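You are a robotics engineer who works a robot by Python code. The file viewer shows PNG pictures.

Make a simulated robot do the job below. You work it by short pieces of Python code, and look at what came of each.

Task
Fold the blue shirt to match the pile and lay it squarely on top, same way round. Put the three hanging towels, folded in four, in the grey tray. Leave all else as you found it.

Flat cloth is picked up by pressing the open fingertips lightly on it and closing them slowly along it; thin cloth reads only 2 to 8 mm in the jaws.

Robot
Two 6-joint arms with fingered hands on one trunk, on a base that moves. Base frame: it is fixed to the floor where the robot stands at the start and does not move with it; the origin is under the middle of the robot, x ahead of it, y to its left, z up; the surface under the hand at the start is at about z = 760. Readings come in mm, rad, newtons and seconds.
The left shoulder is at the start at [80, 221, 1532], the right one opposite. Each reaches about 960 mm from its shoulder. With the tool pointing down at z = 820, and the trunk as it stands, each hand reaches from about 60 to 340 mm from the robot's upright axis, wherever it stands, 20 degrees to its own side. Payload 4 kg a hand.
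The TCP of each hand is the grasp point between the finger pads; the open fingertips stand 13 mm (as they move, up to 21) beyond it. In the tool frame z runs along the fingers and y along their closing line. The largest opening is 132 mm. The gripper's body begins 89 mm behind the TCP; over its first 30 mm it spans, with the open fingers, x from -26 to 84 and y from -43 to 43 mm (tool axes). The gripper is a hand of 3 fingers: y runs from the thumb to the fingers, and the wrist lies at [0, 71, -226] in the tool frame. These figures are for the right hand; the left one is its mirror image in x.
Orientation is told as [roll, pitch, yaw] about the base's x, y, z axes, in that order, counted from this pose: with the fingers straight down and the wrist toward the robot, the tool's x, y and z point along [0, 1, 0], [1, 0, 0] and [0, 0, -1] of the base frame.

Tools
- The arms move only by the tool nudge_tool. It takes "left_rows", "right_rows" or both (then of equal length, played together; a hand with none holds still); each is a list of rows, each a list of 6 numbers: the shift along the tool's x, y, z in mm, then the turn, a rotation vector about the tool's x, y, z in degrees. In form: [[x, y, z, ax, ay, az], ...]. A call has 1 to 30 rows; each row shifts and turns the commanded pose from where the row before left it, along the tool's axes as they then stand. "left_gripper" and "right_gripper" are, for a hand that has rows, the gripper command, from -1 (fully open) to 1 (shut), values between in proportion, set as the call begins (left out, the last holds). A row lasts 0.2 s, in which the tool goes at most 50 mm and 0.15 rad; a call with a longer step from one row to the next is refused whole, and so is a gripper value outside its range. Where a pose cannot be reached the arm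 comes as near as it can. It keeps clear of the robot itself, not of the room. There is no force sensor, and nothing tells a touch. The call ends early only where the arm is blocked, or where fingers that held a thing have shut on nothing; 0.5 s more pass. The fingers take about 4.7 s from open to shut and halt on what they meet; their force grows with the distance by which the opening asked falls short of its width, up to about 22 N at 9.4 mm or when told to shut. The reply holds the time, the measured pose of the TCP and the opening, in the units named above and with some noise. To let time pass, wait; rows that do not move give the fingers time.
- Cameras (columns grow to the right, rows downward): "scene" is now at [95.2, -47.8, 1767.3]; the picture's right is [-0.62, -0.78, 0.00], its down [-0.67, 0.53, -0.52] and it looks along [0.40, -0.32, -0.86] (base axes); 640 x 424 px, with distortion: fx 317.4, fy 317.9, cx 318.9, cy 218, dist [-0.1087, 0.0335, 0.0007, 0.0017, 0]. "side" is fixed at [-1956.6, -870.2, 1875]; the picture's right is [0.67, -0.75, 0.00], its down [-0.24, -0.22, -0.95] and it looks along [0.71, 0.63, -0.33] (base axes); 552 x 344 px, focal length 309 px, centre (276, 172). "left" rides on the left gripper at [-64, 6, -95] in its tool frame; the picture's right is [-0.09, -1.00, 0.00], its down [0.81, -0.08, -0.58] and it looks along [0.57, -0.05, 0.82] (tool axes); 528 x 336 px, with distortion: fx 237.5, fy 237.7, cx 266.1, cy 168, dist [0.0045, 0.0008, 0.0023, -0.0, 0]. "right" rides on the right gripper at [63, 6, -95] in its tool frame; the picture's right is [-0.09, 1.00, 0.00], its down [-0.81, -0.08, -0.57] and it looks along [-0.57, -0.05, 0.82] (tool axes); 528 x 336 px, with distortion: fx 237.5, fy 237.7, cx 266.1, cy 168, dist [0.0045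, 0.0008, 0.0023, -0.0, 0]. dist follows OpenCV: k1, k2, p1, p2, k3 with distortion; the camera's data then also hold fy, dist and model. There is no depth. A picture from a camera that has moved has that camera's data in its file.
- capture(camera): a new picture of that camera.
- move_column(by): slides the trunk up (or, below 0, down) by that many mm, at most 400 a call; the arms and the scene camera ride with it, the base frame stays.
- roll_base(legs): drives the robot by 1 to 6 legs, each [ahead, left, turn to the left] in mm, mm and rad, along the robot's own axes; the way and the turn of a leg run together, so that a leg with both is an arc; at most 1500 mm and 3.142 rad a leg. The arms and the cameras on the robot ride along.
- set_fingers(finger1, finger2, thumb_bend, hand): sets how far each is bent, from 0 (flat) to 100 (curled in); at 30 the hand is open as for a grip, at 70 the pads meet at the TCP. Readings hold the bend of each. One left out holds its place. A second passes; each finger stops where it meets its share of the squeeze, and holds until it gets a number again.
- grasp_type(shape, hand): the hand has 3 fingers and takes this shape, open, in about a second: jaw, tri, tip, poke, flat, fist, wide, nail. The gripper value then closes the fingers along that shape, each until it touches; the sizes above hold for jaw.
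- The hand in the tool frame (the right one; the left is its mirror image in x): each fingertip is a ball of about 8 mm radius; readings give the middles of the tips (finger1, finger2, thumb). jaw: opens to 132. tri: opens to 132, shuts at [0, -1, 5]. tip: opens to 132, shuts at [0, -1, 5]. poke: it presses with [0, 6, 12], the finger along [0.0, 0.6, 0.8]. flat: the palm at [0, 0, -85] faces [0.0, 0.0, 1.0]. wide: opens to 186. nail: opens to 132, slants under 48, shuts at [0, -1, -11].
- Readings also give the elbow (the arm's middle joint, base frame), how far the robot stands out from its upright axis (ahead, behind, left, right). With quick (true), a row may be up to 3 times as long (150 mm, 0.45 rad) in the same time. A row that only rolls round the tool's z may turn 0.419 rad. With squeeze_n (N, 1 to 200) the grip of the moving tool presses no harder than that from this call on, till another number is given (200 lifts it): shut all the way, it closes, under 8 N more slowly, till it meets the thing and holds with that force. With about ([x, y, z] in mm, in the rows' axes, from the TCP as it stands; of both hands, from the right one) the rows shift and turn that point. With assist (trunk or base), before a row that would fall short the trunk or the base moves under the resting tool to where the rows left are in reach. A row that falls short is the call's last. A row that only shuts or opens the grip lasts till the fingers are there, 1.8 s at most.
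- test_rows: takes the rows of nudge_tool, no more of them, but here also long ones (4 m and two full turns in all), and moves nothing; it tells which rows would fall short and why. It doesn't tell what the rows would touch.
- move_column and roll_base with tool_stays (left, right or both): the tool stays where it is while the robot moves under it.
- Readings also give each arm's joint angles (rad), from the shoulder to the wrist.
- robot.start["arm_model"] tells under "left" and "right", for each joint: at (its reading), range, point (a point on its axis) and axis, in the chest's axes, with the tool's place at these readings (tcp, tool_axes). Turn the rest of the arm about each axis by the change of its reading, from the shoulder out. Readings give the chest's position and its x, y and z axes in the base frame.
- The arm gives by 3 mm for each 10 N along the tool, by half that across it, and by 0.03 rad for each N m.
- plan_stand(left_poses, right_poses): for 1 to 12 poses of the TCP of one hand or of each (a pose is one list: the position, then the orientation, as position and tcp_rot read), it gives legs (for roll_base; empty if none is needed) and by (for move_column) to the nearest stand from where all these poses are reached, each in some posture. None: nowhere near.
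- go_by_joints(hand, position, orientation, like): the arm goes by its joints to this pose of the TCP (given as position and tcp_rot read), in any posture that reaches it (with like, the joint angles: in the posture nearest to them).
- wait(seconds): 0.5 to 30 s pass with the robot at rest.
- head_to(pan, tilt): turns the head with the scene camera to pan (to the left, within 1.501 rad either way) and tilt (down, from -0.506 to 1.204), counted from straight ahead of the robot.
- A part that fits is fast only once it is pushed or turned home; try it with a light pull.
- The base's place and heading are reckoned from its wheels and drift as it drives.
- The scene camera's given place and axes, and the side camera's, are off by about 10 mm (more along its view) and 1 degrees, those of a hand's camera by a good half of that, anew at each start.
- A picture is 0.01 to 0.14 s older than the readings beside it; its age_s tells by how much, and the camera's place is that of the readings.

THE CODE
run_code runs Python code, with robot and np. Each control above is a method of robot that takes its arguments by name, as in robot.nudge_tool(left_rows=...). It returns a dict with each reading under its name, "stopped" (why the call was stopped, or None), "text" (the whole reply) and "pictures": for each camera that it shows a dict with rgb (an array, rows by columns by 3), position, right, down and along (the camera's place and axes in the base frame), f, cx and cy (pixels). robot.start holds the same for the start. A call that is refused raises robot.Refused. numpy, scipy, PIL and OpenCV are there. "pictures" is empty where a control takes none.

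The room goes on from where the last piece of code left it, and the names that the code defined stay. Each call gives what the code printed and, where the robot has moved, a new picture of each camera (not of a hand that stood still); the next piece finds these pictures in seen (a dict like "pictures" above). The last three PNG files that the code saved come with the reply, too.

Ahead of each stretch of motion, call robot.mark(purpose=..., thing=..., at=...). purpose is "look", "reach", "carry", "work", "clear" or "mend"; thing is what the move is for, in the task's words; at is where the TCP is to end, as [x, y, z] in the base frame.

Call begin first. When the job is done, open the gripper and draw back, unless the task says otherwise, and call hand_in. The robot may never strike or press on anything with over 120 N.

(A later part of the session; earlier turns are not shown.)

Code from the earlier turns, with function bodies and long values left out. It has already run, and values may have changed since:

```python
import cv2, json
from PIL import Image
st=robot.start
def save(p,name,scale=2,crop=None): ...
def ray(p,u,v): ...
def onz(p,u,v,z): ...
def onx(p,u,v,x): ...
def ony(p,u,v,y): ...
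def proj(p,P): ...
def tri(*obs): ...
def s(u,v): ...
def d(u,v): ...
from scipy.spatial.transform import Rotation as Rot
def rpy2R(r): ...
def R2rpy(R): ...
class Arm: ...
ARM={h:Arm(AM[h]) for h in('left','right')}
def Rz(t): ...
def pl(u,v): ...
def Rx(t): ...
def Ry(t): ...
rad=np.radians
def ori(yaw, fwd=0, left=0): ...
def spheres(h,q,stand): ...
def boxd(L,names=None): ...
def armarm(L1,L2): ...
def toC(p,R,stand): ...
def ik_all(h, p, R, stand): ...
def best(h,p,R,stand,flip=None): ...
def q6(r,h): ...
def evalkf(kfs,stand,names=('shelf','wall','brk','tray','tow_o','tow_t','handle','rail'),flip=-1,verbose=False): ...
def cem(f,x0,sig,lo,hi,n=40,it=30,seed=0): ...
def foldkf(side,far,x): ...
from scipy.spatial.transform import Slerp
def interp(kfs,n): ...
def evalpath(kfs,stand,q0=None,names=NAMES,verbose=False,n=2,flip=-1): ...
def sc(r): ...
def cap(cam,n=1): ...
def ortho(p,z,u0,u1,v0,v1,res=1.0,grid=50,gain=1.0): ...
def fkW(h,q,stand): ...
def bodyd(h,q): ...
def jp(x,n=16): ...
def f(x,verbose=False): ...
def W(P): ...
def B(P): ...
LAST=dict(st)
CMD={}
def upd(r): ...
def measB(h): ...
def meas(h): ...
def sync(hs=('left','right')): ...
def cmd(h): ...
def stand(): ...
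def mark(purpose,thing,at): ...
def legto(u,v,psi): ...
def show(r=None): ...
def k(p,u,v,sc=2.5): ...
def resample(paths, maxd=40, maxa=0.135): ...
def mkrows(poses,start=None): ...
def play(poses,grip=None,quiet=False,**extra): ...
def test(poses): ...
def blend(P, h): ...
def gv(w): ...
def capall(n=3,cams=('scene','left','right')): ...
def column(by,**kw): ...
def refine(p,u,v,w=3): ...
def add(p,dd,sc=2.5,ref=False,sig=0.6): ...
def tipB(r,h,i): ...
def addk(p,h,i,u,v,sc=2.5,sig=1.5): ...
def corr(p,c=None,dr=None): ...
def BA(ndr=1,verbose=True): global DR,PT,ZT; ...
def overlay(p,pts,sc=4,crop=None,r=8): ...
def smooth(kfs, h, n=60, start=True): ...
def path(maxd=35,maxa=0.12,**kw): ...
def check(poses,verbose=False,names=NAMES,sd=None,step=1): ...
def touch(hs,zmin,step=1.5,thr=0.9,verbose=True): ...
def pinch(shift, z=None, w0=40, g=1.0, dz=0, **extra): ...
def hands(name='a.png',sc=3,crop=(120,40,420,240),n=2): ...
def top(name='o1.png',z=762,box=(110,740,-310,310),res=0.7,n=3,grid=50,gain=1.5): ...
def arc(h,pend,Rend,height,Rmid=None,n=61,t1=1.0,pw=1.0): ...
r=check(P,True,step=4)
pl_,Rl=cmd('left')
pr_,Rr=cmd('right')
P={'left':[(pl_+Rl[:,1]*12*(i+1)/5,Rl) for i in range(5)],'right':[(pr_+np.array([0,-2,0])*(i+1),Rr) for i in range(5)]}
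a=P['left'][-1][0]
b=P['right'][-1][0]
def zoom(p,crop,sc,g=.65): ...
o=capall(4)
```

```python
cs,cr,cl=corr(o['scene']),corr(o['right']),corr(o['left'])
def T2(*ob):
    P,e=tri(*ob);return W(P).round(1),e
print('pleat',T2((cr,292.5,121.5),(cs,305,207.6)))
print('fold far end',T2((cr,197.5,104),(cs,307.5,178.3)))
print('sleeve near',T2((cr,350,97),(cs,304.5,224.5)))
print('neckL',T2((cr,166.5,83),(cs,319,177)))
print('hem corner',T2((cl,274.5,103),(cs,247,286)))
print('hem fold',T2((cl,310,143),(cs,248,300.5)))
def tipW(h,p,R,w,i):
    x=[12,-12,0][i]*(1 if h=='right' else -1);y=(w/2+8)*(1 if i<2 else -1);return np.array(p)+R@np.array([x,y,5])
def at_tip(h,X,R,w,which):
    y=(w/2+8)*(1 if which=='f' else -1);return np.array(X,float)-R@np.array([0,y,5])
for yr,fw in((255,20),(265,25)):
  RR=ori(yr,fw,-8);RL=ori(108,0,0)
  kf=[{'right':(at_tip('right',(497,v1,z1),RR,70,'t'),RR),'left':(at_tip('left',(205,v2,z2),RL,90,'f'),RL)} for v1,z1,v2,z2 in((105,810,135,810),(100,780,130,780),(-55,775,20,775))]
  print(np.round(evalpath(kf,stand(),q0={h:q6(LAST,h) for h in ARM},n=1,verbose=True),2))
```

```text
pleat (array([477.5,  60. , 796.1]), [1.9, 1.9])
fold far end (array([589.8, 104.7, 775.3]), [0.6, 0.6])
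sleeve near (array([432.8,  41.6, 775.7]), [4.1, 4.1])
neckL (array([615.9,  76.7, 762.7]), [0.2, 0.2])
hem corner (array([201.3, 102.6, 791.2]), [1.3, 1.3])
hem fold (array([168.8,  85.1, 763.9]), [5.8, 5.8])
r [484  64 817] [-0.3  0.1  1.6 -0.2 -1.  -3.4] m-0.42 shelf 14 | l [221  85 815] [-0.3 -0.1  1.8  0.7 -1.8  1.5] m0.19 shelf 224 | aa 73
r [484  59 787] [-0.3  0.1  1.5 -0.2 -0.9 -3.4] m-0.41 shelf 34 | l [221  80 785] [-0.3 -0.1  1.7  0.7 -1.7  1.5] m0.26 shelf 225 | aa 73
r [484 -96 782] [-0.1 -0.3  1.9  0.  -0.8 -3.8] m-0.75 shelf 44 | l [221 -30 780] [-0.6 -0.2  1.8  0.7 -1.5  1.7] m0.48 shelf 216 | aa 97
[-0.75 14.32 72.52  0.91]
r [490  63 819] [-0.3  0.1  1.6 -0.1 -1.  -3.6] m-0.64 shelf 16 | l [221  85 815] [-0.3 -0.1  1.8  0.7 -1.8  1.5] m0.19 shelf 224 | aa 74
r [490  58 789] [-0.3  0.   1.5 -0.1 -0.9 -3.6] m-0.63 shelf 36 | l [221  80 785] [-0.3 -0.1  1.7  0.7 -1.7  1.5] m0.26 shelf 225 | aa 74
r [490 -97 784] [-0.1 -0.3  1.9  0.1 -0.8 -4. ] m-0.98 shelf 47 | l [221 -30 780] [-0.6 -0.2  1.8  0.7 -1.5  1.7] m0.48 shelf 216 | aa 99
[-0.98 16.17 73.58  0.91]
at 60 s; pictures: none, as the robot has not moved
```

```python
for yr,fw,lf in((110,20,0),(120,25,0),(105,28,5)):
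  RR=ori(yr,fw,lf);RL=ori(108,0,0)
  kf=[{'right':(at_tip('right',(480,v1,z1),RR,80,'f'),RR),'left':(at_tip('left',(205,v2,z2),RL,90,'f'),RL)} for v1,z1,v2,z2 in((105,815,135,810),(100,786,130,780),(-55,778,20,775))]
  print(np.round(evalpath(kf,stand(),n=1,verbose=True),2),[tipW('right',*kf[2]['right'],80,i).round() for i in range(3)])
print('right fold')
def flip(R,ang): return Rx(rad(ang))@R
for yf,yn in((-115,90),(-115,-90)):
  Rf=ori(yf,5);Rn=ori(yn)
  kf=[{'right':((485,-215,775),Rf),'left':((195,-135,775),Rn)},
      {'right':((485,-185,830),flip(ori(yf+5,20),-15)),'left':((195,-120,805),flip(Rn,-15))},
      {'right':((485,-65,885),flip(ori(yf+15,25),-35)),'left':((195,-70,825),flip(Rn,-35))},
      {'right':((485,80,800),flip(ori(yf+25,20),-55)),'left':((195,-5,795),flip(Rn,-55))}]
  print(np.round(evalpath(kf,stand(),n=1,verbose=True),2))
```

```text
r [494  60 825] [-0.4  0.3  1.3 -0.8 -2.  -0.8] m0.03 shelf 47 | l [221  85 815] [-0.3 -0.1  1.8  0.7 -1.8  1.5] m0.19 shelf 224 | aa 55
r [494  55 796] [-0.4  0.3  1.2 -0.8 -1.9 -0.7] m0.09 shelf 54 | l [221  80 785] [-0.3 -0.1  1.7  0.7 -1.7  1.5] m0.26 shelf 225 | aa 55
r [ 494 -100  788] [-0.2 -0.1  1.6 -0.8 -1.8 -0.9] m0.16 shelf 31 | l [221 -30 780] [-0.6 -0.2  1.8  0.7 -1.5  1.7] m0.48 shelf 216 | aa 54
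[ 0.03 30.53 54.09  0.47] [array([469., -59., 774.]), array([491., -51., 782.]), array([ 511., -145.,  789.])]
r [500  63 830] [-0.5  0.3  1.3 -0.9 -1.9 -0.9] m0.11 shelf 64 | l [221  85 815] [-0.3 -0.1  1.8  0.7 -1.8  1.5] m0.19 shelf 224 | aa 32
r [500  58 801] [-0.5  0.3  1.2 -0.9 -1.8 -0.8] m0.17 shelf 72 | l [221  80 785] [-0.3 -0.1  1.7  0.7 -1.7  1.5] m0.26 shelf 225 | aa 32
r [500 -97 793] [-0.3 -0.1  1.6 -1.  -1.8 -1. ] m0.25 shelf 53 | l [221 -30 780] [-0.6 -0.2  1.8  0.7 -1.5  1.7] m0.48 shelf 216 | aa 32
[ 0.11 52.96 32.28  0.46] [array([471., -61., 774.]), array([489., -49., 782.]), array([ 524., -138.,  798.])]
r [490  58 821] [-0.5  0.2  1.3 -0.8 -1.9 -0.6] m0.07 shelf 57 | l [221  85 815] [-0.3 -0.1  1.8  0.7 -1.8  1.5] m0.19 shelf 224 | aa 25
r [490  53 792] [-0.5  0.2  1.3 -0.8 -1.9 -0.5] m0.13 shelf 67 | l [221  80 785] [-0.3 -0.1  1.7  0.7 -1.7  1.5] m0.26 shelf 225 | aa 25
r [ 490 -102  784] [-0.3 -0.1  1.7 -0.8 -1.8 -0.7] m0.22 shelf 59 | l [221 -30 780] [-0.6 -0.2  1.8  0.7 -1.5  1.7] m0.48 shelf 216 | aa 31
[ 0.07 57.22 24.57  0.43] [array([470., -58., 772.]), array([490., -52., 784.]), array([ 504., -148.,  782.])]
right fold
r [ 485 -215  775] [ 0.5 -0.4  1.9  0.6 -1.1  2.1] m0.63 shelf 16 | l [ 195 -135  775] [-0.9 -0.2  1.8  0.7 -1.5  1.7] m0.51 shelf 228 | aa 133
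r [ 485 -185  830] [ 0.1 -0.4  2.1  0.  -1.   2.4] m0.47 shelf 19 | l [ 195 -120  805] [-0.7 -0.2  1.8  1.  -1.7  1.6] m0.34 shelf 222 | aa 120
r [485 -65 885] [-0.3 -0.   1.9 -0.3 -1.5  2.5] m0.50 shelf 15 | l [195 -70 825] [-0.3 -0.1  1.7  1.3 -2.   1.4] m0.04 shelf 234 | aa 102
unreachable right (485, 80, 800)
[  -9 -999 -999    9]
r [ 485 -215  775] [ 0.5 -0.4  1.9  0.6 -1.1  2.1] m0.63 shelf 16 | l [ 195 -135  775] [-1.3 -0.1  1.7 -0.6 -2.  -1.1] m0.06 shelf 214 | aa 7
r [ 485 -185  830] [ 0.1 -0.4  2.1  0.  -1.   2.4] m0.47 shelf 19 | l [ 195 -120  805] [-1.1 -0.2  1.9 -0.4 -1.9 -1.3] m0.15 shelf 213 | aa 59
r [485 -65 885] [-0.3 -0.   1.9 -0.3 -1.5  2.5] m0.50 shelf 15 | l [195 -70 825] [-0.7 -0.2  2.  -0.1 -1.7 -1.7] m0.27 shelf 218 | aa 56
unreachable right (485, 80, 800)
[  -9 -999 -999    9]
at 60 s; pictures: none, as the robot has not moved
```

```python
RR=ori(117,20,0);RL=ori(106,0,0)
fr=lambda v,z,u=482:(at_tip('right',(u,v,z),RR,80,'f'),RR)
fl=lambda v,z,u=203:(at_tip('left',(u,v,z),RL,90,'f'),RL)
mark('work','blue shirt, smooth the left flap',fr(-60,779)[0])
P1=path(right=[((490,20,845),ori(150,18,22)),fr(112,825),fr(108,789)],left=[((210,70,838),ori(100,0,20)),fl(136,815),fl(132,782)],maxd=22,maxa=0.13)
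r=check(P1)
P2=resample({'right':smooth([fr(108,789),fr(60,786),fr(0,781),fr(-62,779)],'right',start=False),'left':smooth([fl(132,782),fl(90,781),fl(45,776),fl(0,775)],'left',start=False)},maxd=12)
if r[0]>0.05 and r[1]>10 and r[2]>20:
    play(P1,grip={'left':gv(90),'right':gv(80)});o=capall(1,('left','right'))
    Image.fromarray(np.hstack([zoom(o['left'],(60,20,440,260),2),zoom(o['right'],(120,20,500,260),2)])).save('a.png')
```

```text
rows 13 margin 0.09 clear 32 armarm 36 jump 1.07
left [201.4  43.7 840.7] err [-16.2 -37.3  53.7] rot 48.4 w 90.4 q [-0.95 -0.21  1.95 -0.12 -1.74  1.76]
right [486.4 -50.5 837.6] err [ -14.4 -115.7   36.4] rot 74.2 w 79.0 q [ 0.2  -0.45  1.87  0.37 -0.2  -2.54]
t 61.0 stand [  -0.9 -230.9   44.  1402.6]
at 61 s; pictures: scene, right, left, side, a.png
```

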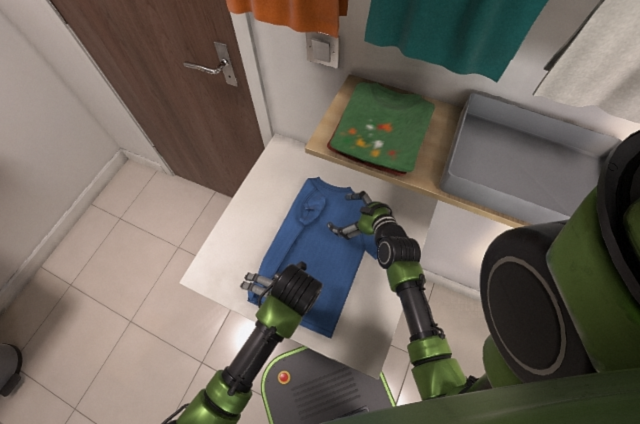

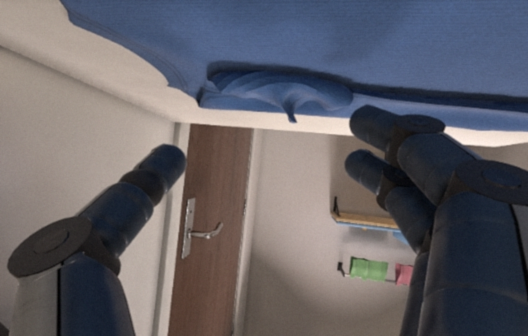

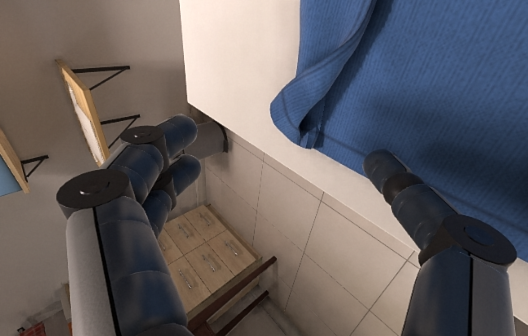

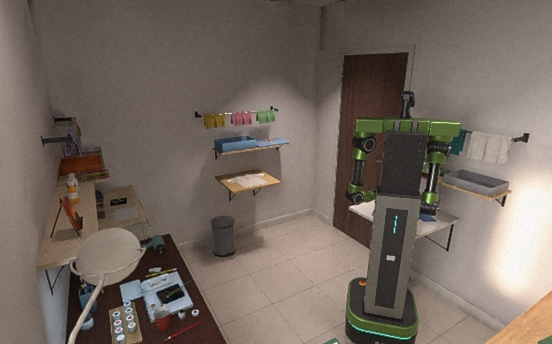

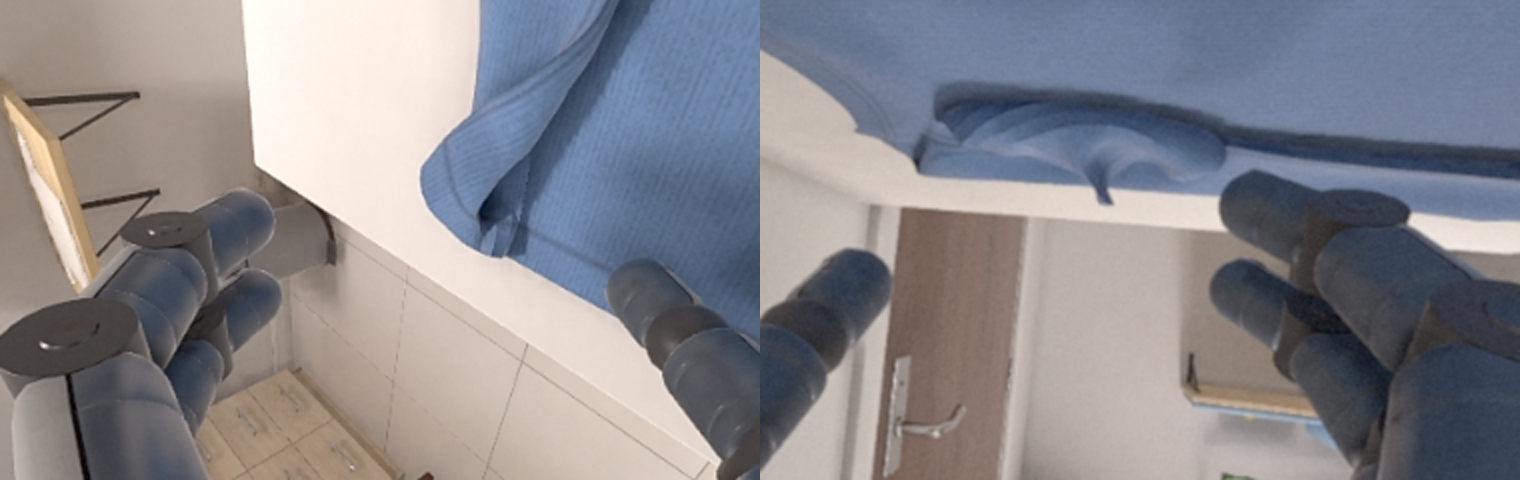

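```python
print({k:v for k,v in LAST.items() if k not in('arm_model','pictures') and not k.startswith(('left_','right_'))})
sync()
P1=path(right=[((490,20,845),ori(150,18,22)),fr(112,825),fr(108,789)],left=[((210,70,838),ori(100,0,20)),fl(136,815),fl(132,782)],maxd=22,maxa=0.13)
check(P1,True);print(test(P1)['text'])
```

```text
{'stopped': None, 'text': 'time: 0.0\nleft_position: [728.4, 220.5, 1021.1]\nleft_tcp_rot: [0.003, -0.499, 0.0]\nleft_gripper_width: 132.0\nleft_shape: jaw\nleft_bend: [30.0, 30.0, 30.0]\nleft_fingertips: [[-12.0, 73.4, 4.8], [12.2, 75.0, 5.2], [0.5, -74.4, 4.3]]\nleft_joint angles: [-0.002, 0.641, 0.0, 1.045, -0.002, -1.88, 0.003]\nleft_elbow: [334.0, 220.0, 1254.0]\nright_position: [208.5, -270.3, 1682.8]\nright_tcp_rot: [0.0, 0.0, 0.002]\nright_gripper_width: 132.0\nright_shape: jaw\nright_bend: [30.0, 30.0, 30.0]\nright_fingertips: [[12.1, 74.1, 4.9], [-11.6, 73.9, 4.7], [0.3, -73.6, 5.4]]\nright_joint angles: [0.248, 1.677, 0.0, 2.089, 0.164, 1.833, -0.15]\nright_elbow: [438.0, -311.0, 1610.0]\ntrunk travel left (down, up): [-785.0, 55.0]\nrobot x, y, heading: [4.3, -1.3, -0.0]\nstands out: [810.0, 290.0, 290.0, 380.0]\nchest position: [4.9, -0.5, 1532.2]\nchest axes: [[1.0, 0.0, -0.0032], [0.0, 1.0, 0.0003], [0.0032, -0.0003, 1.0]]\nhead pan, tilt: [-0.672, 1.025]', 'time': 61.0, 'trunk travel left (down, up)': [-655.0, 185.0], 'robot x, y, heading': [-69.1, -213.1, 0.457], 'stands out': [530.0, 290.0, 330.0, 320.0], 'chest position': [-69.2, -211.8, 1402.6], 'chest axes': [[0.8966, 0.4428, -0.0007], [-0.4428, 0.8966, 0.0003], [0.0007, 0.0, 1.0]], 'head pan, tilt': [-0.36, 1.101], "left joints allow a turn about the tool's z of": [0.349, -1.047], "right joints allow a turn about the tool's z of": [0.0, 0.0], 'right hand out of reach, approached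 as far as the arm can': "row 1 (row 1: the arm can't take that pose from this posture; short by 11.0 mm and 0.105 rad)"}
l [203  49 841] [-0.9 -0.2  2.  -0.  -1.7  1.7] m0.27 shelf 211 | r [487 -36 840] [ 0.  -0.4  1.9 -0.5 -0.4 -1.6] m0.67 shelf 61 | aa 100
l [205  55 840] [-0.8 -0.2  2.   0.1 -1.7  1.7] m0.27 shelf 212 | r [487 -22 842] [-0.1 -0.4  1.9 -0.7 -0.6 -1.4] m0.65 shelf 54 | aa 86
l [206  60 840] [-0.7 -0.2  2.   0.1 -1.7  1.6] m0.26 shelf 212 | r [488  -8 844] [-0.2 -0.3  1.9 -0.8 -0.9 -1.3] m0.65 shelf 50 | aa 71
l [208  65 839] [-0.6 -0.2  2.   0.2 -1.8  1.6] m0.25 shelf 211 | r [489   4 845] [-0.3 -0.2  1.9 -0.8 -1.1 -1.3] m0.68 shelf 46 | aa 59
l [209  69 838] [-0.5 -0.2  2.   0.3 -1.8  1.6] m0.24 shelf 209 | r [490  16 845] [-0.3 -0.1  1.8 -0.8 -1.3 -1.3] m0.72 shelf 42 | aa 49
l [211  73 837] [-0.5 -0.2  2.   0.4 -1.8  1.5] m0.22 shelf 208 | r [491  28 845] [-0.4 -0.   1.8 -0.8 -1.5 -1.2] m0.56 shelf 39 | aa 40
l [213  77 834] [-0.4 -0.2  2.   0.5 -1.8  1.5] m0.20 shelf 209 | r [494  41 844] [-0.4  0.   1.7 -0.9 -1.6 -1.2] m0.42 shelf 36 | aa 35
l [215  80 831] [-0.4 -0.1  1.9  0.6 -1.8  1.5] m0.18 shelf 211 | r [497  54 842] [-0.4  0.1  1.5 -0.9 -1.7 -1.1] m0.30 shelf 32 | aa 38
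l [217  83 826] [-0.3 -0.1  1.9  0.6 -1.8  1.5] m0.17 shelf 215 | r [499  64 840] [-0.4  0.2  1.4 -0.9 -1.8 -1. ] m0.19 shelf 37 | aa 46
l [218  85 821] [-0.3 -0.1  1.8  0.7 -1.9  1.5] m0.15 shelf 221 | r [501  69 838] [-0.4  0.3  1.3 -0.9 -1.9 -0.9] m0.10 shelf 48 | aa 57
l [218  84 805] [-0.2 -0.1  1.8  0.7 -1.8  1.5] m0.19 shelf 226 | r [501  69 823] [-0.4  0.3  1.2 -0.8 -1.9 -0.9] m0.10 shelf 54 | aa 61
l [218  81 787] [-0.3 -0.1  1.7  0.7 -1.8  1.4] m0.23 shelf 226 | r [501  65 801] [-0.4  0.3  1.2 -0.8 -1.9 -0.8] m0.14 shelf 59 | aa 58
rows 12 margin 0.10 clear 32 armarm 35 jump 0.91
right hand would fall short: row 1 (row 1: the arm can't take that pose from this posture; short by 12.0 mm and 0.105 rad; another posture of the arm reaches the last pose; with assist the robot looks for a place from which the rows are in reach)
left fingertips at the last pose, as now bent (base frame): [[248.0, 70.0, 782.0], [224.0, 70.0, 782.0], [233.0, -36.0, 782.0]]
right fingertips at the last pose, as now bent (base frame): [[483.0, -39.0, 786.0], [505.0, -35.0, 793.0], [506.0, -130.0, 805.0]]
at 61 s; pictures: scene, side
```

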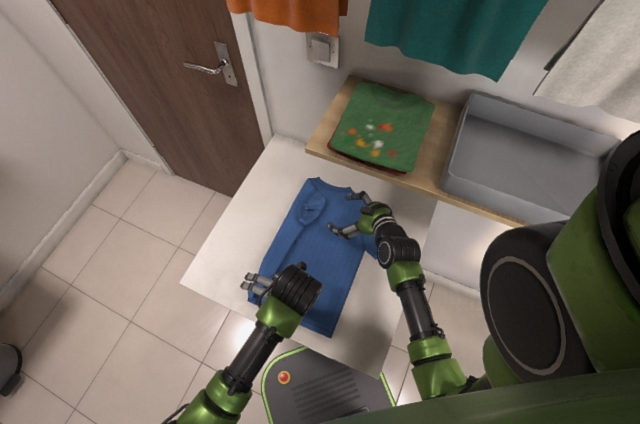

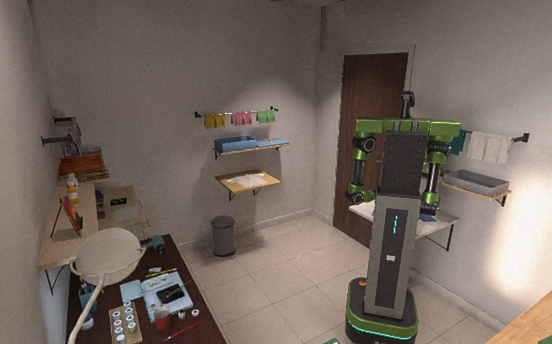

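```python
KEYS=set(st.keys())
for k_ in list(LAST):
    if k_ not in KEYS: del LAST[k_]
def upd(r):
    LAST.update({k:v for k,v in r.items() if k in KEYS and k not in('pictures','text')})
    ex={k:v for k,v in r.items() if k not in KEYS and k!='pictures'}
    r['short']=any('reach' in k for k in ex)
    if ex: print('NOTE',ex)
    return r
def resample(paths,maxd=40,maxa=0.135,maxq=0.2,q0=None,sd=None):
    n=len(next(iter(paths.values())));c=np.zeros(n);sd=sd or stand();QQ={}
    for h,P in paths.items():
        q=q6(LAST,h) if q0 is None else q0[h];QQ[h]=[]
        for p,R in P:
            q,_=ARM[h].ik(*toC(p,R,sd),q,it=15,lim=False);QQ[h].append(q)
    for i in range(1,n):
        c[i]=c[i-1]+max(1e-9,max(max(np.linalg.norm(P[i][0]-P[i-1][0])/maxd,Rot.from_matrix(P[i][1]@P[i-1][1].T).magnitude()/maxa,np.abs(QQ[h][i]-QQ[h][i-1]).max()/maxq) for h,P in paths.items()))
    m=max(1,int(np.ceil(c[-1]-1e-6)));ts=np.interp(np.linspace(0,c[-1],m+1)[1:],c,np.arange(n));out={}
    for h,P in paths.items():
        sl=Slerp(np.arange(n),Rot.from_matrix([x[1] for x in P]));pp=np.array([x[0] for x in P])
        out[h]=[(np.array([np.interp(t,np.arange(n),pp[:,j]) for j in range(3)]),sl(min(t,n-1)).as_matrix()) for t in ts]
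    return out
def play(poses,grip=None,quiet=False,**extra):
    n=len(next(iter(poses.values())));r=None;nc=int(np.ceil(n/30));sz=int(np.ceil(n/nc))
    for i in range(0,n,sz):
        kw,end=mkrows({h:P[i:i+sz] for h,P in poses.items()})
        if grip and i==0:
            for h,g in grip.items(): kw[h+'_gripper']=float(g)
        r=upd(robot.nudge_tool(**kw,**extra));CMD.update(end)
        if r['stopped'] or r['short']:
            print('STOPPED',r['stopped']);show();sync(poses.keys());raise RuntimeError('stopped')
    if not quiet: show(r)
    return r
def safe(P,m=0.05,c=10,a=15,**kw):
    r=check(P,**kw)
    if not(r[0]>m and r[1]>c and r[2]>a): check(P,**{**kw,'verbose':True,'step':3});raise RuntimeError('unsafe')
    return P
P1=path(right=[((490,20,845),ori(150,18,22)),fr(112,825),fr(108,789)],left=[((210,70,838),ori(100,0,20)),fl(136,815),fl(132,782)],maxd=22,maxa=0.13)
play(safe(P1));o=capall(1,('left','right'))
Image.fromarray(np.hstack([zoom(o['left'],(60,20,440,260),2),zoom(o['right'],(120,20,500,260),2)])).save('a.png')
```

```text
rows 16 margin 0.10 clear 32 armarm 35 jump 0.24
NOTE {"left joints allow a turn about the tool's z of": [0.349, -1.396], "right joints allow a turn about the tool's z of": [0.349, -2.094]}
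left [217.3  81.8 786.5] err [-0.3  0.8 -0.5] rot 0.3 w 91.3 q [-0.26 -0.12  1.76  0.69 -1.77  1.44]
right [500.7  65.6 800.8] err [-0.1  0.4 -0.4] rot 0.2 w 80.3 q [-0.42  0.33  1.19 -0.84 -1.87 -0.84]
t 64.9 stand [  -0.1 -229.1   44.  1402.6]
at 65 s; pictures: scene, right, left, side, a.png
```

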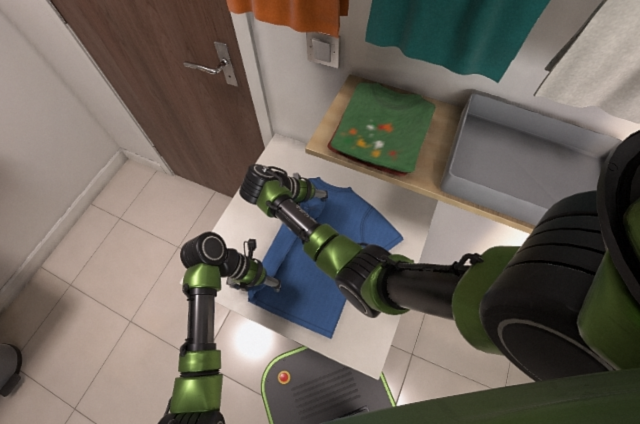

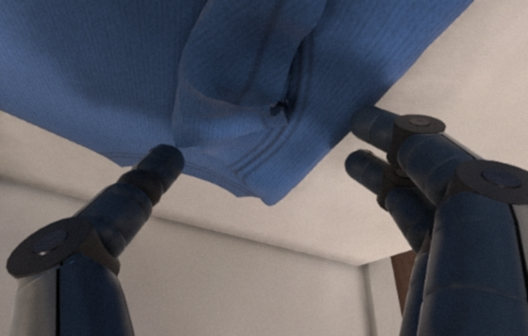

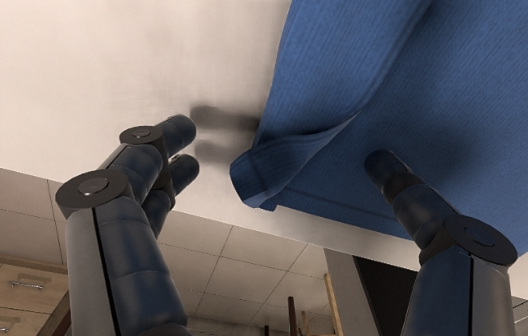

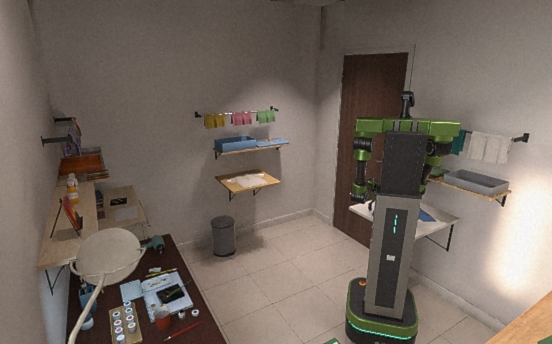

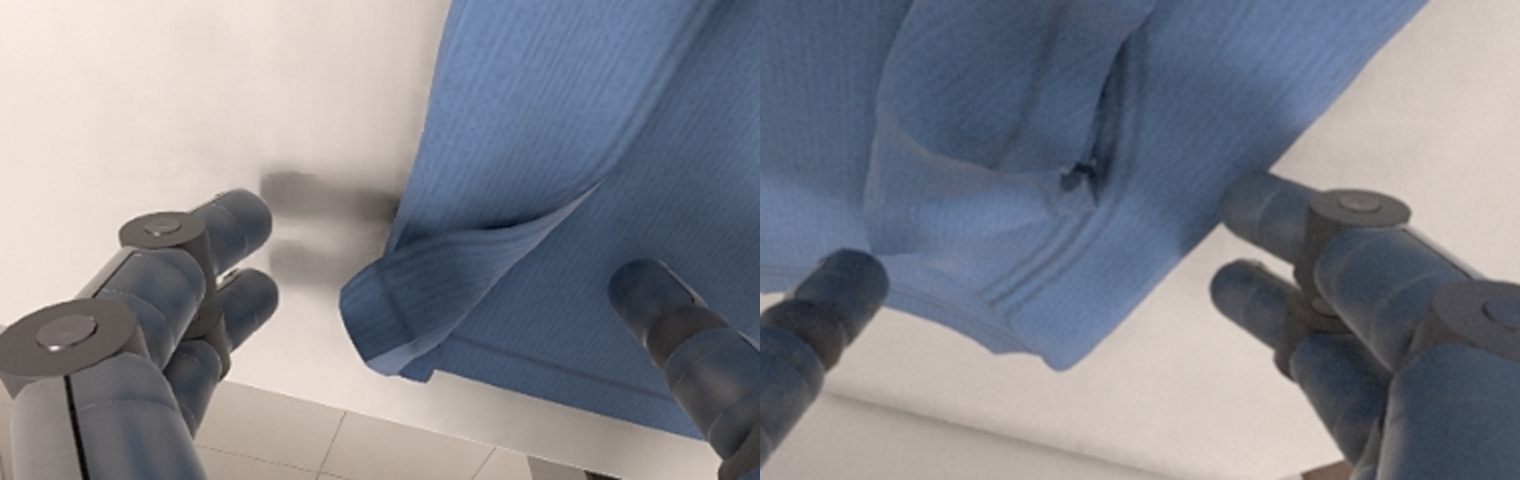

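```python
P2=path(right=[fr(70,784),fr(0,780),fr(-62,778)],left=[fl(90,780,200),fl(45,776,198),fl(0,775,197)],maxd=12)
play(safe(P2));o=capall(1,('left','right'));S6=top()
Image.fromarray(np.hstack([zoom(o['left'],(0,20,380,260),2),zoom(o['right'],(148,0,528,240),2)])).save('a.png')
```

```text
rows 15 margin 0.14 clear 28 armarm 58 jump 0.04
NOTE {"left joints allow a turn about the tool's z of": [0.698, -1.047], "right joints allow a turn about the tool's z of": [0.524, -1.745]}
left [211.4 -50.5 779.5] err [-0.3  0.5 -0.5] rot 0.4 w 91.5 q [-0.66 -0.24  1.85  0.68 -1.5   1.72]
right [ 500.7 -103.6  789.9] err [-0.1  1.1 -0.3] rot 0.4 w 80.5 q [-0.24 -0.09  1.68 -0.88 -1.77 -1.02]
t 68.5 stand [  -0.6 -230.4   44.  1402.6]
at 69 s; pictures: scene, right, left, side, o1.png, a.png
```

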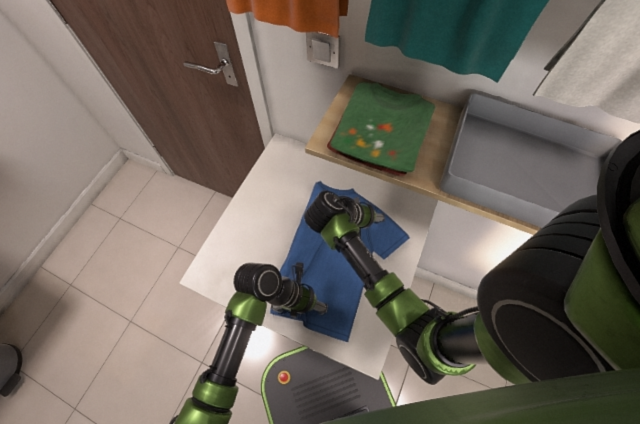

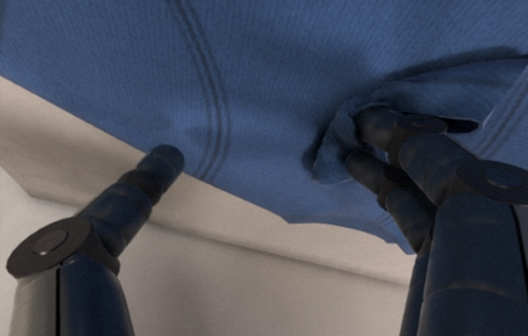

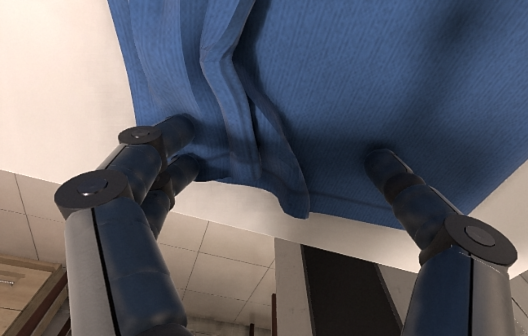

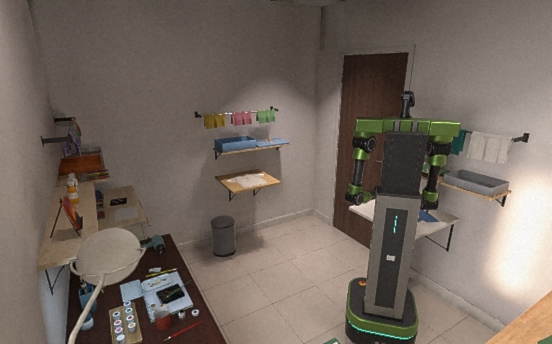

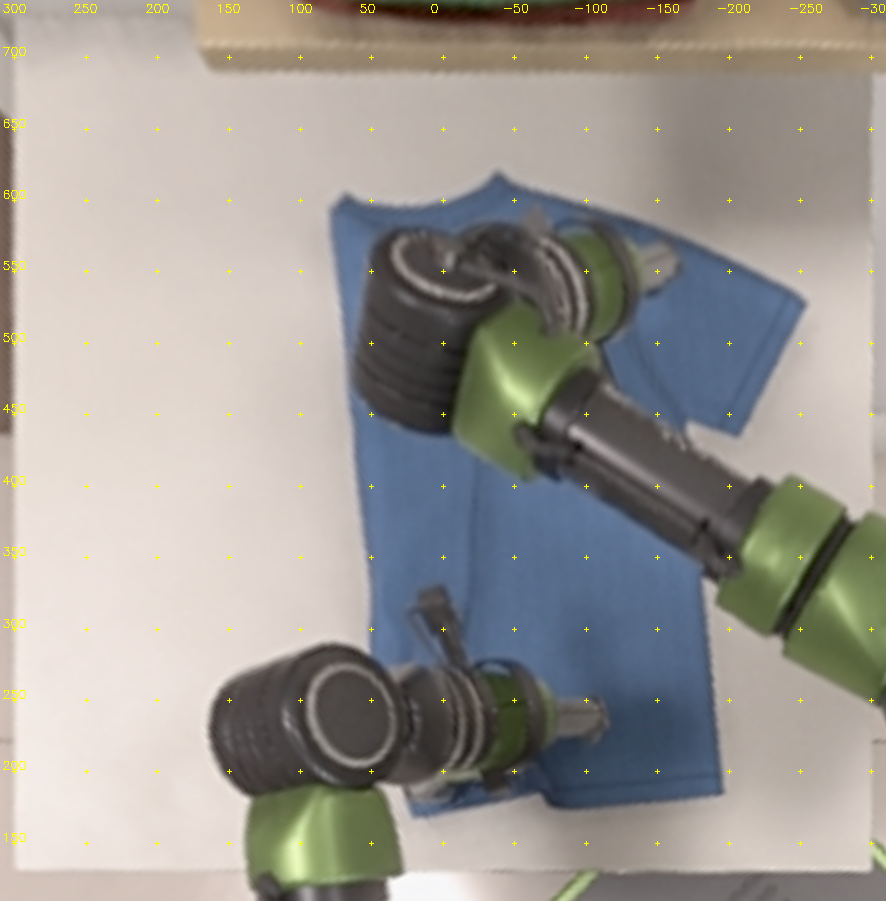

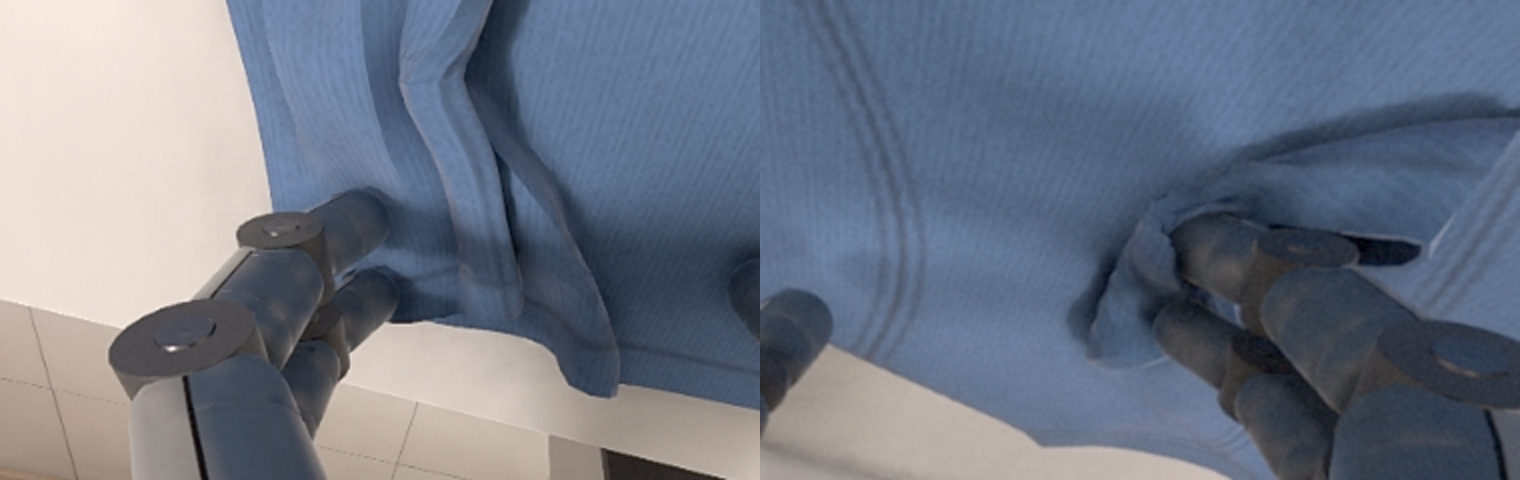

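```python
mark('mend','blue shirt, left flap',fl(70,773,197)[0])
P=path(right=[fr(-52,790),fr(-40,815),fr(-28,838,476)],left=[fl(3,772.5,197),fl(35,772.5,197),fl(68,772.5,197)],maxd=7)
play(safe(P,c=0));o=capall(1,('left','right'));S6=top()
```

```text
rows 12 margin 0.08 clear 11 armarm 63 jump 0.02
NOTE {"left joints allow a turn about the tool's z of": [0.524, -1.222], "right joints allow a turn about the tool's z of": [0.0, -1.92]}
left [211.1  17.2 777.1] err [-0.5  0.2 -0.4] rot 0.2 w 91.5 q [-0.43 -0.2   1.81  0.7  -1.64  1.55]
right [494.9 -70.3 850. ] err [ 0.1  0.5 -0.2] rot 0.3 w 80.5 q [-0.3  -0.03  1.78 -0.92 -1.93 -1.12]
t 71.5 stand [  -0.4 -230.    44.  1402.6]
at 72 s; pictures: scene, right, left, side, o1.png
```

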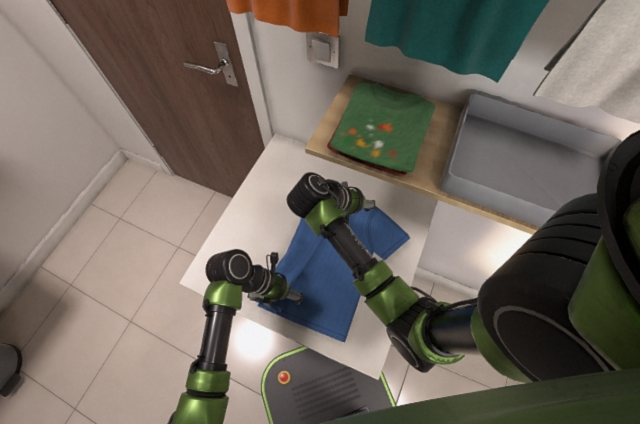

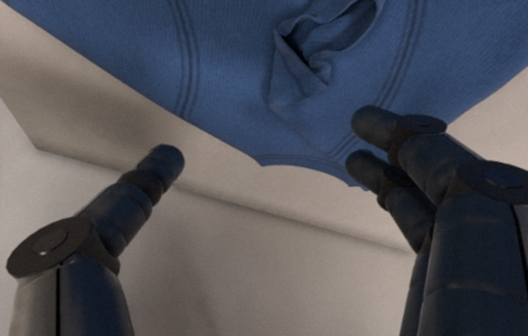

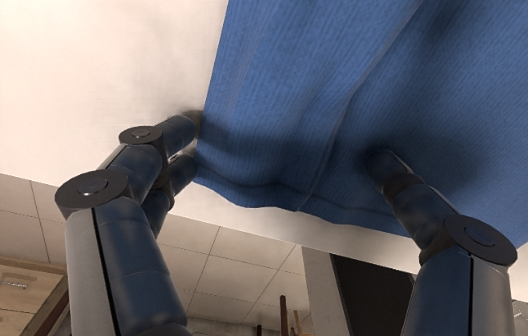

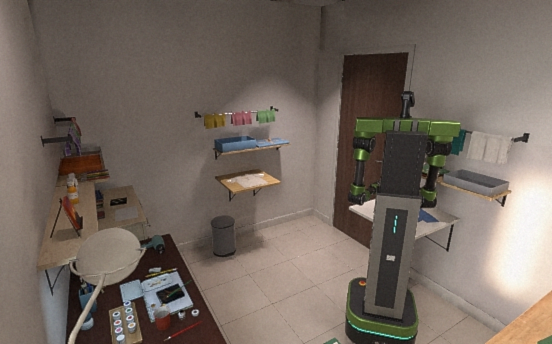

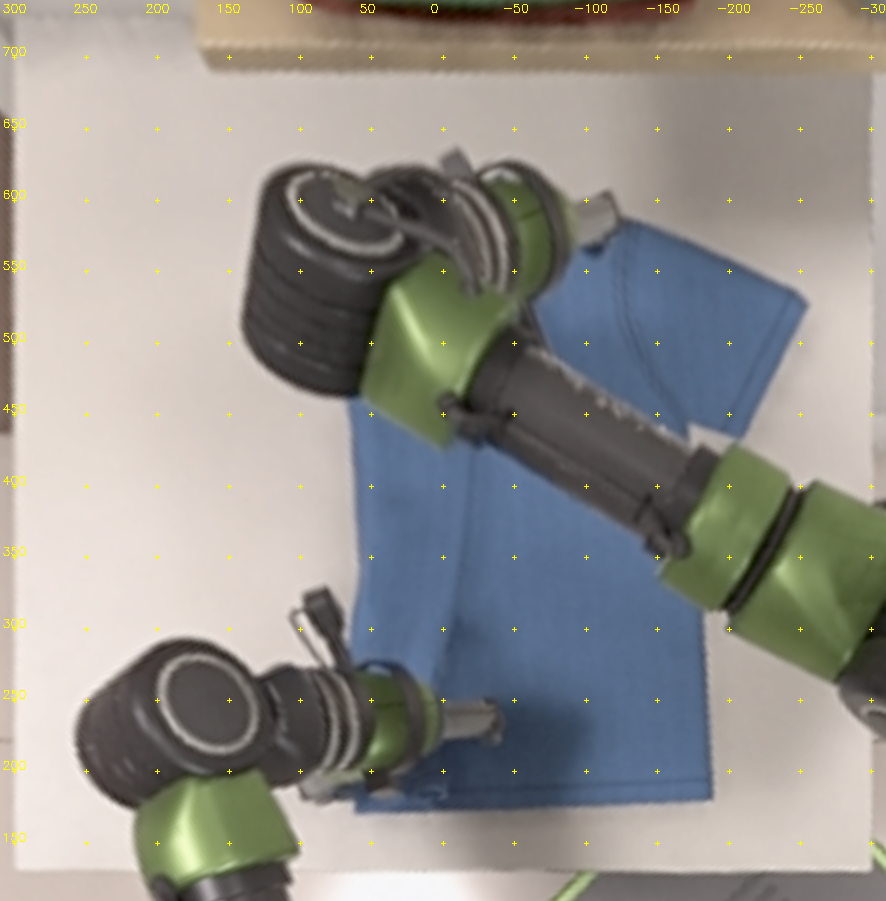

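```python
o=capall(5)
Image.fromarray(np.hstack([zoom(o['right'],(230,0,430,200),4,.5),ortho(corr(o['right']),772,420,660,-120,110,0.3,20,2.0)])).save('a.png')
```

```text
at 72 s; pictures: a.png
```

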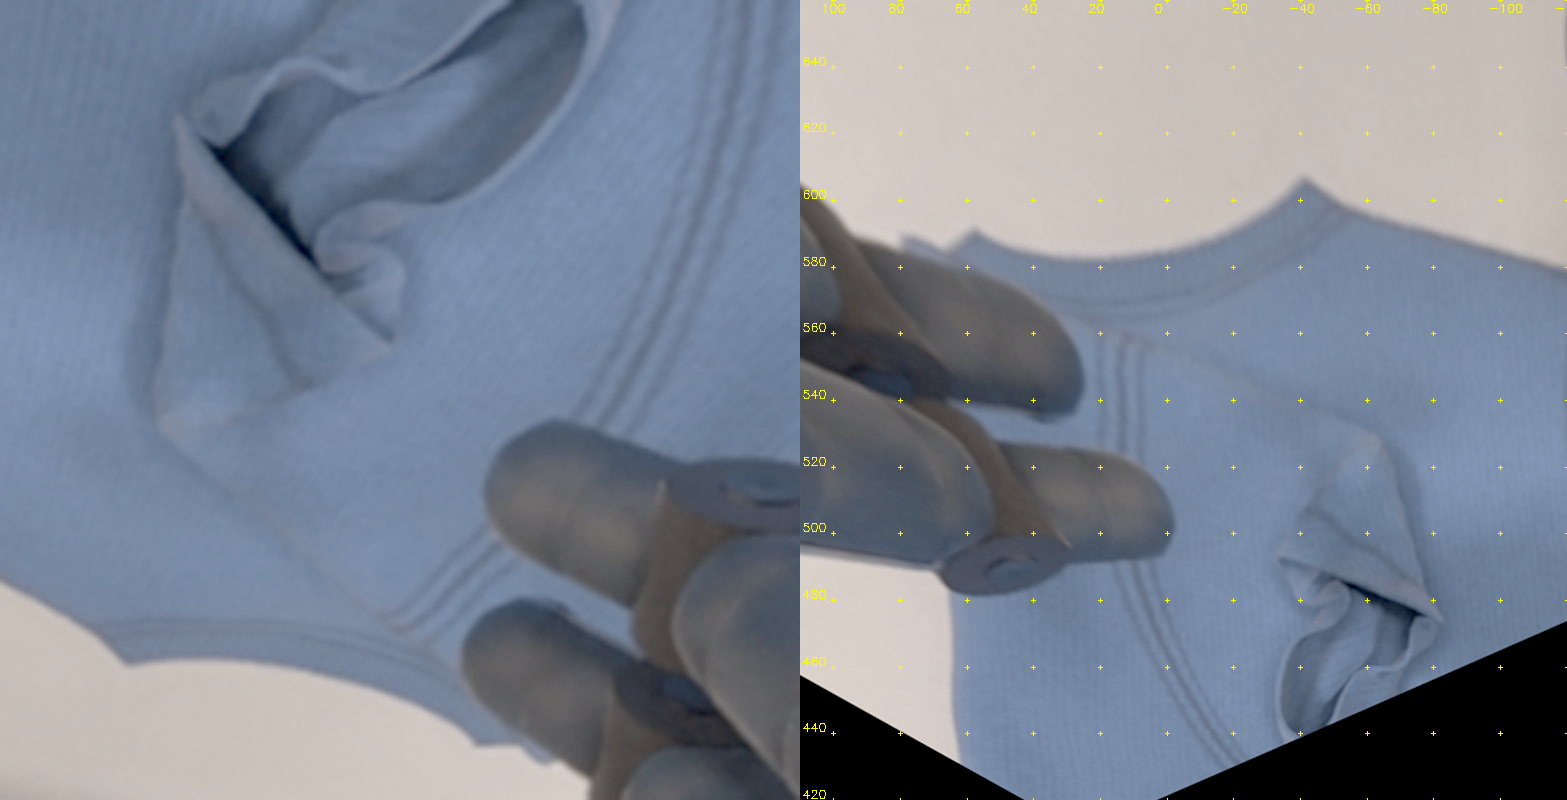

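```python
def upd(r):
    LAST.update({k:v for k,v in r.items() if k in KEYS and k not in('pictures','text')})
    ex={k:v for k,v in r.items() if k not in KEYS and k!='pictures' and 'joints allow' not in k}
    r['short']=any('reach' in k for k in ex)
    if ex: print('NOTE',ex)
    return r
RR=ori(112,18,0)
def low(h,X,R,w):
    # pose that puts the lowest fingertip's middle at X
    t=[tipW(h,(0,0,0),R,w,i) for i in range(3)];i=int(np.argmin([a[2] for a in t]));return (np.array(X,float)-t[i],R)
mark('mend','blue shirt, left shoulder fold',low('right',(522,96,773.5),RR,30)[0])
P=path(right=[low('right',(505,25,815),RR,30),low('right',(518,46,790),RR,30),low('right',(518,47,773.5),RR,30)],maxd=12)
print([tipW('right',*P['right'][-1],30,i).round() for i in range(3)])
P2={'right':[low('right',(518+0.4*i,47+4.5*i,773.5),RR,30) for i in range(1,11)]}
play(safe({'right':P['right']+P2['right']},m=0.02,c=5),grip={'right':gv(30)})
o=capall(2);Image.fromarray(np.hstack([ortho(corr(o['right']),764,400,660,-120,130,0.4,20,2.0),ortho(corr(o['scene']),764,140,660,-280,200,0.8,50,1.6)])).save('a.png')
```

```text
[array([518.,  47., 773.]), array([539.,  56., 780.]), array([545.,   9., 782.])]
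rows 22 margin 0.07 clear -14 armarm 82 jump 0.06
l [212  17 778] [-0.4 -0.2  1.8  0.7 -1.6  1.6] m0.37 shelf 222 | r [498 -60 848] [-0.3  0.   1.7 -0.9 -1.9 -1.1] m0.07 shelf 10 | aa 82
l [212  17 778] [-0.4 -0.2  1.8  0.7 -1.6  1.6] m0.37 shelf 222 | r [509 -28 840] [-0.3  0.1  1.6 -0.9 -1.9 -1. ] m0.07 shelf -5 | aa 89
l [212  17 778] [-0.4 -0.2  1.8  0.7 -1.6  1.6] m0.37 shelf 222 | r [520   4 829] [-0.3  0.2  1.4 -0.8 -1.9 -1. ] m0.08 shelf -14 | aa 101
l [212  17 778] [-0.4 -0.2  1.8  0.7 -1.6  1.6] m0.37 shelf 222 | r [534  27 807] [-0.3  0.3  1.3 -0.8 -1.9 -0.9] m0.14 shelf 6 | aa 102
l [212  17 778] [-0.4 -0.2  1.8  0.7 -1.6  1.6] m0.37 shelf 222 | r [536  35 784] [-0.3  0.3  1.1 -0.8 -1.8 -0.8] m0.19 shelf 28 | aa 101
l [212  17 778] [-0.4 -0.2  1.8  0.7 -1.6  1.6] m0.37 shelf 222 | r [537  48 784] [-0.3  0.4  1.1 -0.8 -1.8 -0.8] m0.20 shelf 38 | aa 98
l [212  17 778] [-0.4 -0.2  1.8  0.7 -1.6  1.6] m0.37 shelf 222 | r [538  62 784] [-0.3  0.4  1.  -0.8 -1.8 -0.8] m0.21 shelf 49 | aa 93
l [212  17 778] [-0.4 -0.2  1.8  0.7 -1.6  1.6] m0.37 shelf 222 | r [539  75 784] [-0.3  0.5  0.9 -0.8 -1.8 -0.8] m0.22 shelf 49 | aa 86
rows 22 margin 0.07 clear -14 armarm 82 jump 0.18
Traceback (most recent call last):
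  File "code41", line 16, in <module>
    play(safe({'right':P['right']+P2['right']},m=0.02,c=5),grip={'right':gv(30)})
         ~~~~^^^^^^^^^^^^^^^^^^^^^^^^^^^^^^^^^^^^^^^^^^^^^
  File "code37", line 37, in safe
    if not(r[0]>m and r[1]>c and r[2]>a): check(P,**{**kw,'verbose':True,'step':3});raise RuntimeError('unsafe')
                                                                                    ^^^^^^^^^^^^^^^^^^^^^^^^^^^^
RuntimeError: unsafe
at 72 s; pictures: none, as the robot has not moved
```

```python
RR=ori(112,22,0)
P=path(right=[((492,-15,840),RR),((500,25,818),RR),low('right',(514,46,786),RR,30),low('right',(515,47,773.5),RR,30)],maxd=12)
P2={'right':[low('right',(515+0.4*i,47+4.5*i,773.5),RR,30) for i in range(1,11)]}
play(safe({'right':P['right']+P2['right']},m=0.02,c=5),grip={'right':gv(30)})
o=capall(2);Image.fromarray(np.hstack([ortho(corr(o['right']),764,400,660,-120,130,0.4,20,2.0),ortho(corr(o['scene']),764,140,660,-280,200,0.8,50,1.6)])).save('a.png')
```

```text
rows 23 margin 0.02 clear 16 armarm 64 jump 0.06
l [212  17 778] [-0.4 -0.2  1.8  0.7 -1.6  1.6] m0.37 shelf 222 | r [494 -59 849] [-0.3  0.   1.7 -0.9 -1.9 -1.1] m0.06 shelf 16 | aa 76
l [212  17 778] [-0.4 -0.2  1.8  0.7 -1.6  1.6] m0.37 shelf 222 | r [492 -24 843] [-0.4  0.1  1.6 -0.9 -2.  -1. ] m0.03 shelf 18 | aa 65
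l [212  17 778] [-0.4 -0.2  1.8  0.7 -1.6  1.6] m0.37 shelf 222 | r [494   9 830] [-0.4  0.2  1.5 -0.9 -2.  -0.9] m0.03 shelf 23 | aa 66
l [212  17 778] [-0.4 -0.2  1.8  0.7 -1.6  1.6] m0.37 shelf 222 | r [511  27 810] [-0.4  0.2  1.3 -0.9 -1.9 -0.8] m0.10 shelf 26 | aa 78
l [212  17 778] [-0.4 -0.2  1.8  0.7 -1.6  1.6] m0.37 shelf 222 | r [531  30 786] [-0.3  0.3  1.2 -0.8 -1.8 -0.8] m0.19 shelf 35 | aa 88
l [212  17 778] [-0.4 -0.2  1.8  0.7 -1.6  1.6] m0.37 shelf 222 | r [533  44 786] [-0.4  0.3  1.1 -0.8 -1.8 -0.8] m0.19 shelf 43 | aa 87
l [212  17 778] [-0.4 -0.2  1.8  0.7 -1.6  1.6] m0.37 shelf 222 | r [534  57 786] [-0.4  0.4  1.1 -0.8 -1.8 -0.7] m0.20 shelf 52 | aa 84
l [212  17 778] [-0.4 -0.2  1.8  0.7 -1.6  1.6] m0.37 shelf 222 | r [535  71 786] [-0.4  0.4  1.  -0.8 -1.8 -0.7] m0.21 shelf 63 | aa 81
l [212  17 778] [-0.4 -0.2  1.8  0.7 -1.6  1.6] m0.37 shelf 222 | r [535  75 786] [-0.4  0.4  1.  -0.8 -1.8 -0.7] m0.22 shelf 63 | aa 80
rows 23 margin 0.03 clear 16 armarm 65 jump 0.16
Traceback (most recent call last):
  File "code42", line 5, in <module>
    play(safe({'right':P['right']+P2['right']},m=0.02,c=5),grip={'right':gv(30)})
         ~~~~^^^^^^^^^^^^^^^^^^^^^^^^^^^^^^^^^^^^^^^^^^^^^
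  File "code37", line 37, in safe
    if not(r[0]>m and r[1]>c and r[2]>a): check(P,**{**kw,'verbose':True,'step':3});raise RuntimeError('unsafe')
                                                                                    ^^^^^^^^^^^^^^^^^^^^^^^^^^^^
RuntimeError: unsafe
at 72 s; pictures: none, as the robot has not moved
```

```python
RR=ori(120,22,0)
P=path(right=[((492,-15,838),RR),((502,27,816),RR),low('right',(514,46,786),RR,30),low('right',(515,47,773.5),RR,30)],maxd=12)
P2={'right':[low('right',(515+0.4*i,47+4.5*i,773.5),RR,30) for i in range(1,11)]}
play(safe({'right':P['right']+P2['right']},m=0.03,c=5),grip={'right':gv(30)})
o=capall(2);Image.fromarray(np.hstack([ortho(corr(o['right']),764,400,660,-120,130,0.4,20,2.0),ortho(corr(o['scene']),764,140,660,-280,200,0.8,50,1.6)])).save('a.png')
```

```text
rows 23 margin 0.08 clear 18 armarm 57 jump 0.06
left [211.   17.3 777. ] err [-0.6  0.2 -0.5] rot 0.2 w 91.5 q [-0.43 -0.2   1.81  0.7  -1.64  1.55]
right [537.   78.6 786.9] err [-0.4  0.5  0.6] rot 0.2 w 30.1 q [-0.38  0.41  1.01 -0.88 -1.75 -0.83]
t 76.9 stand [  -0.1 -229.3   44.  1402.6]
at 77 s; pictures: scene, right, side, a.png
```

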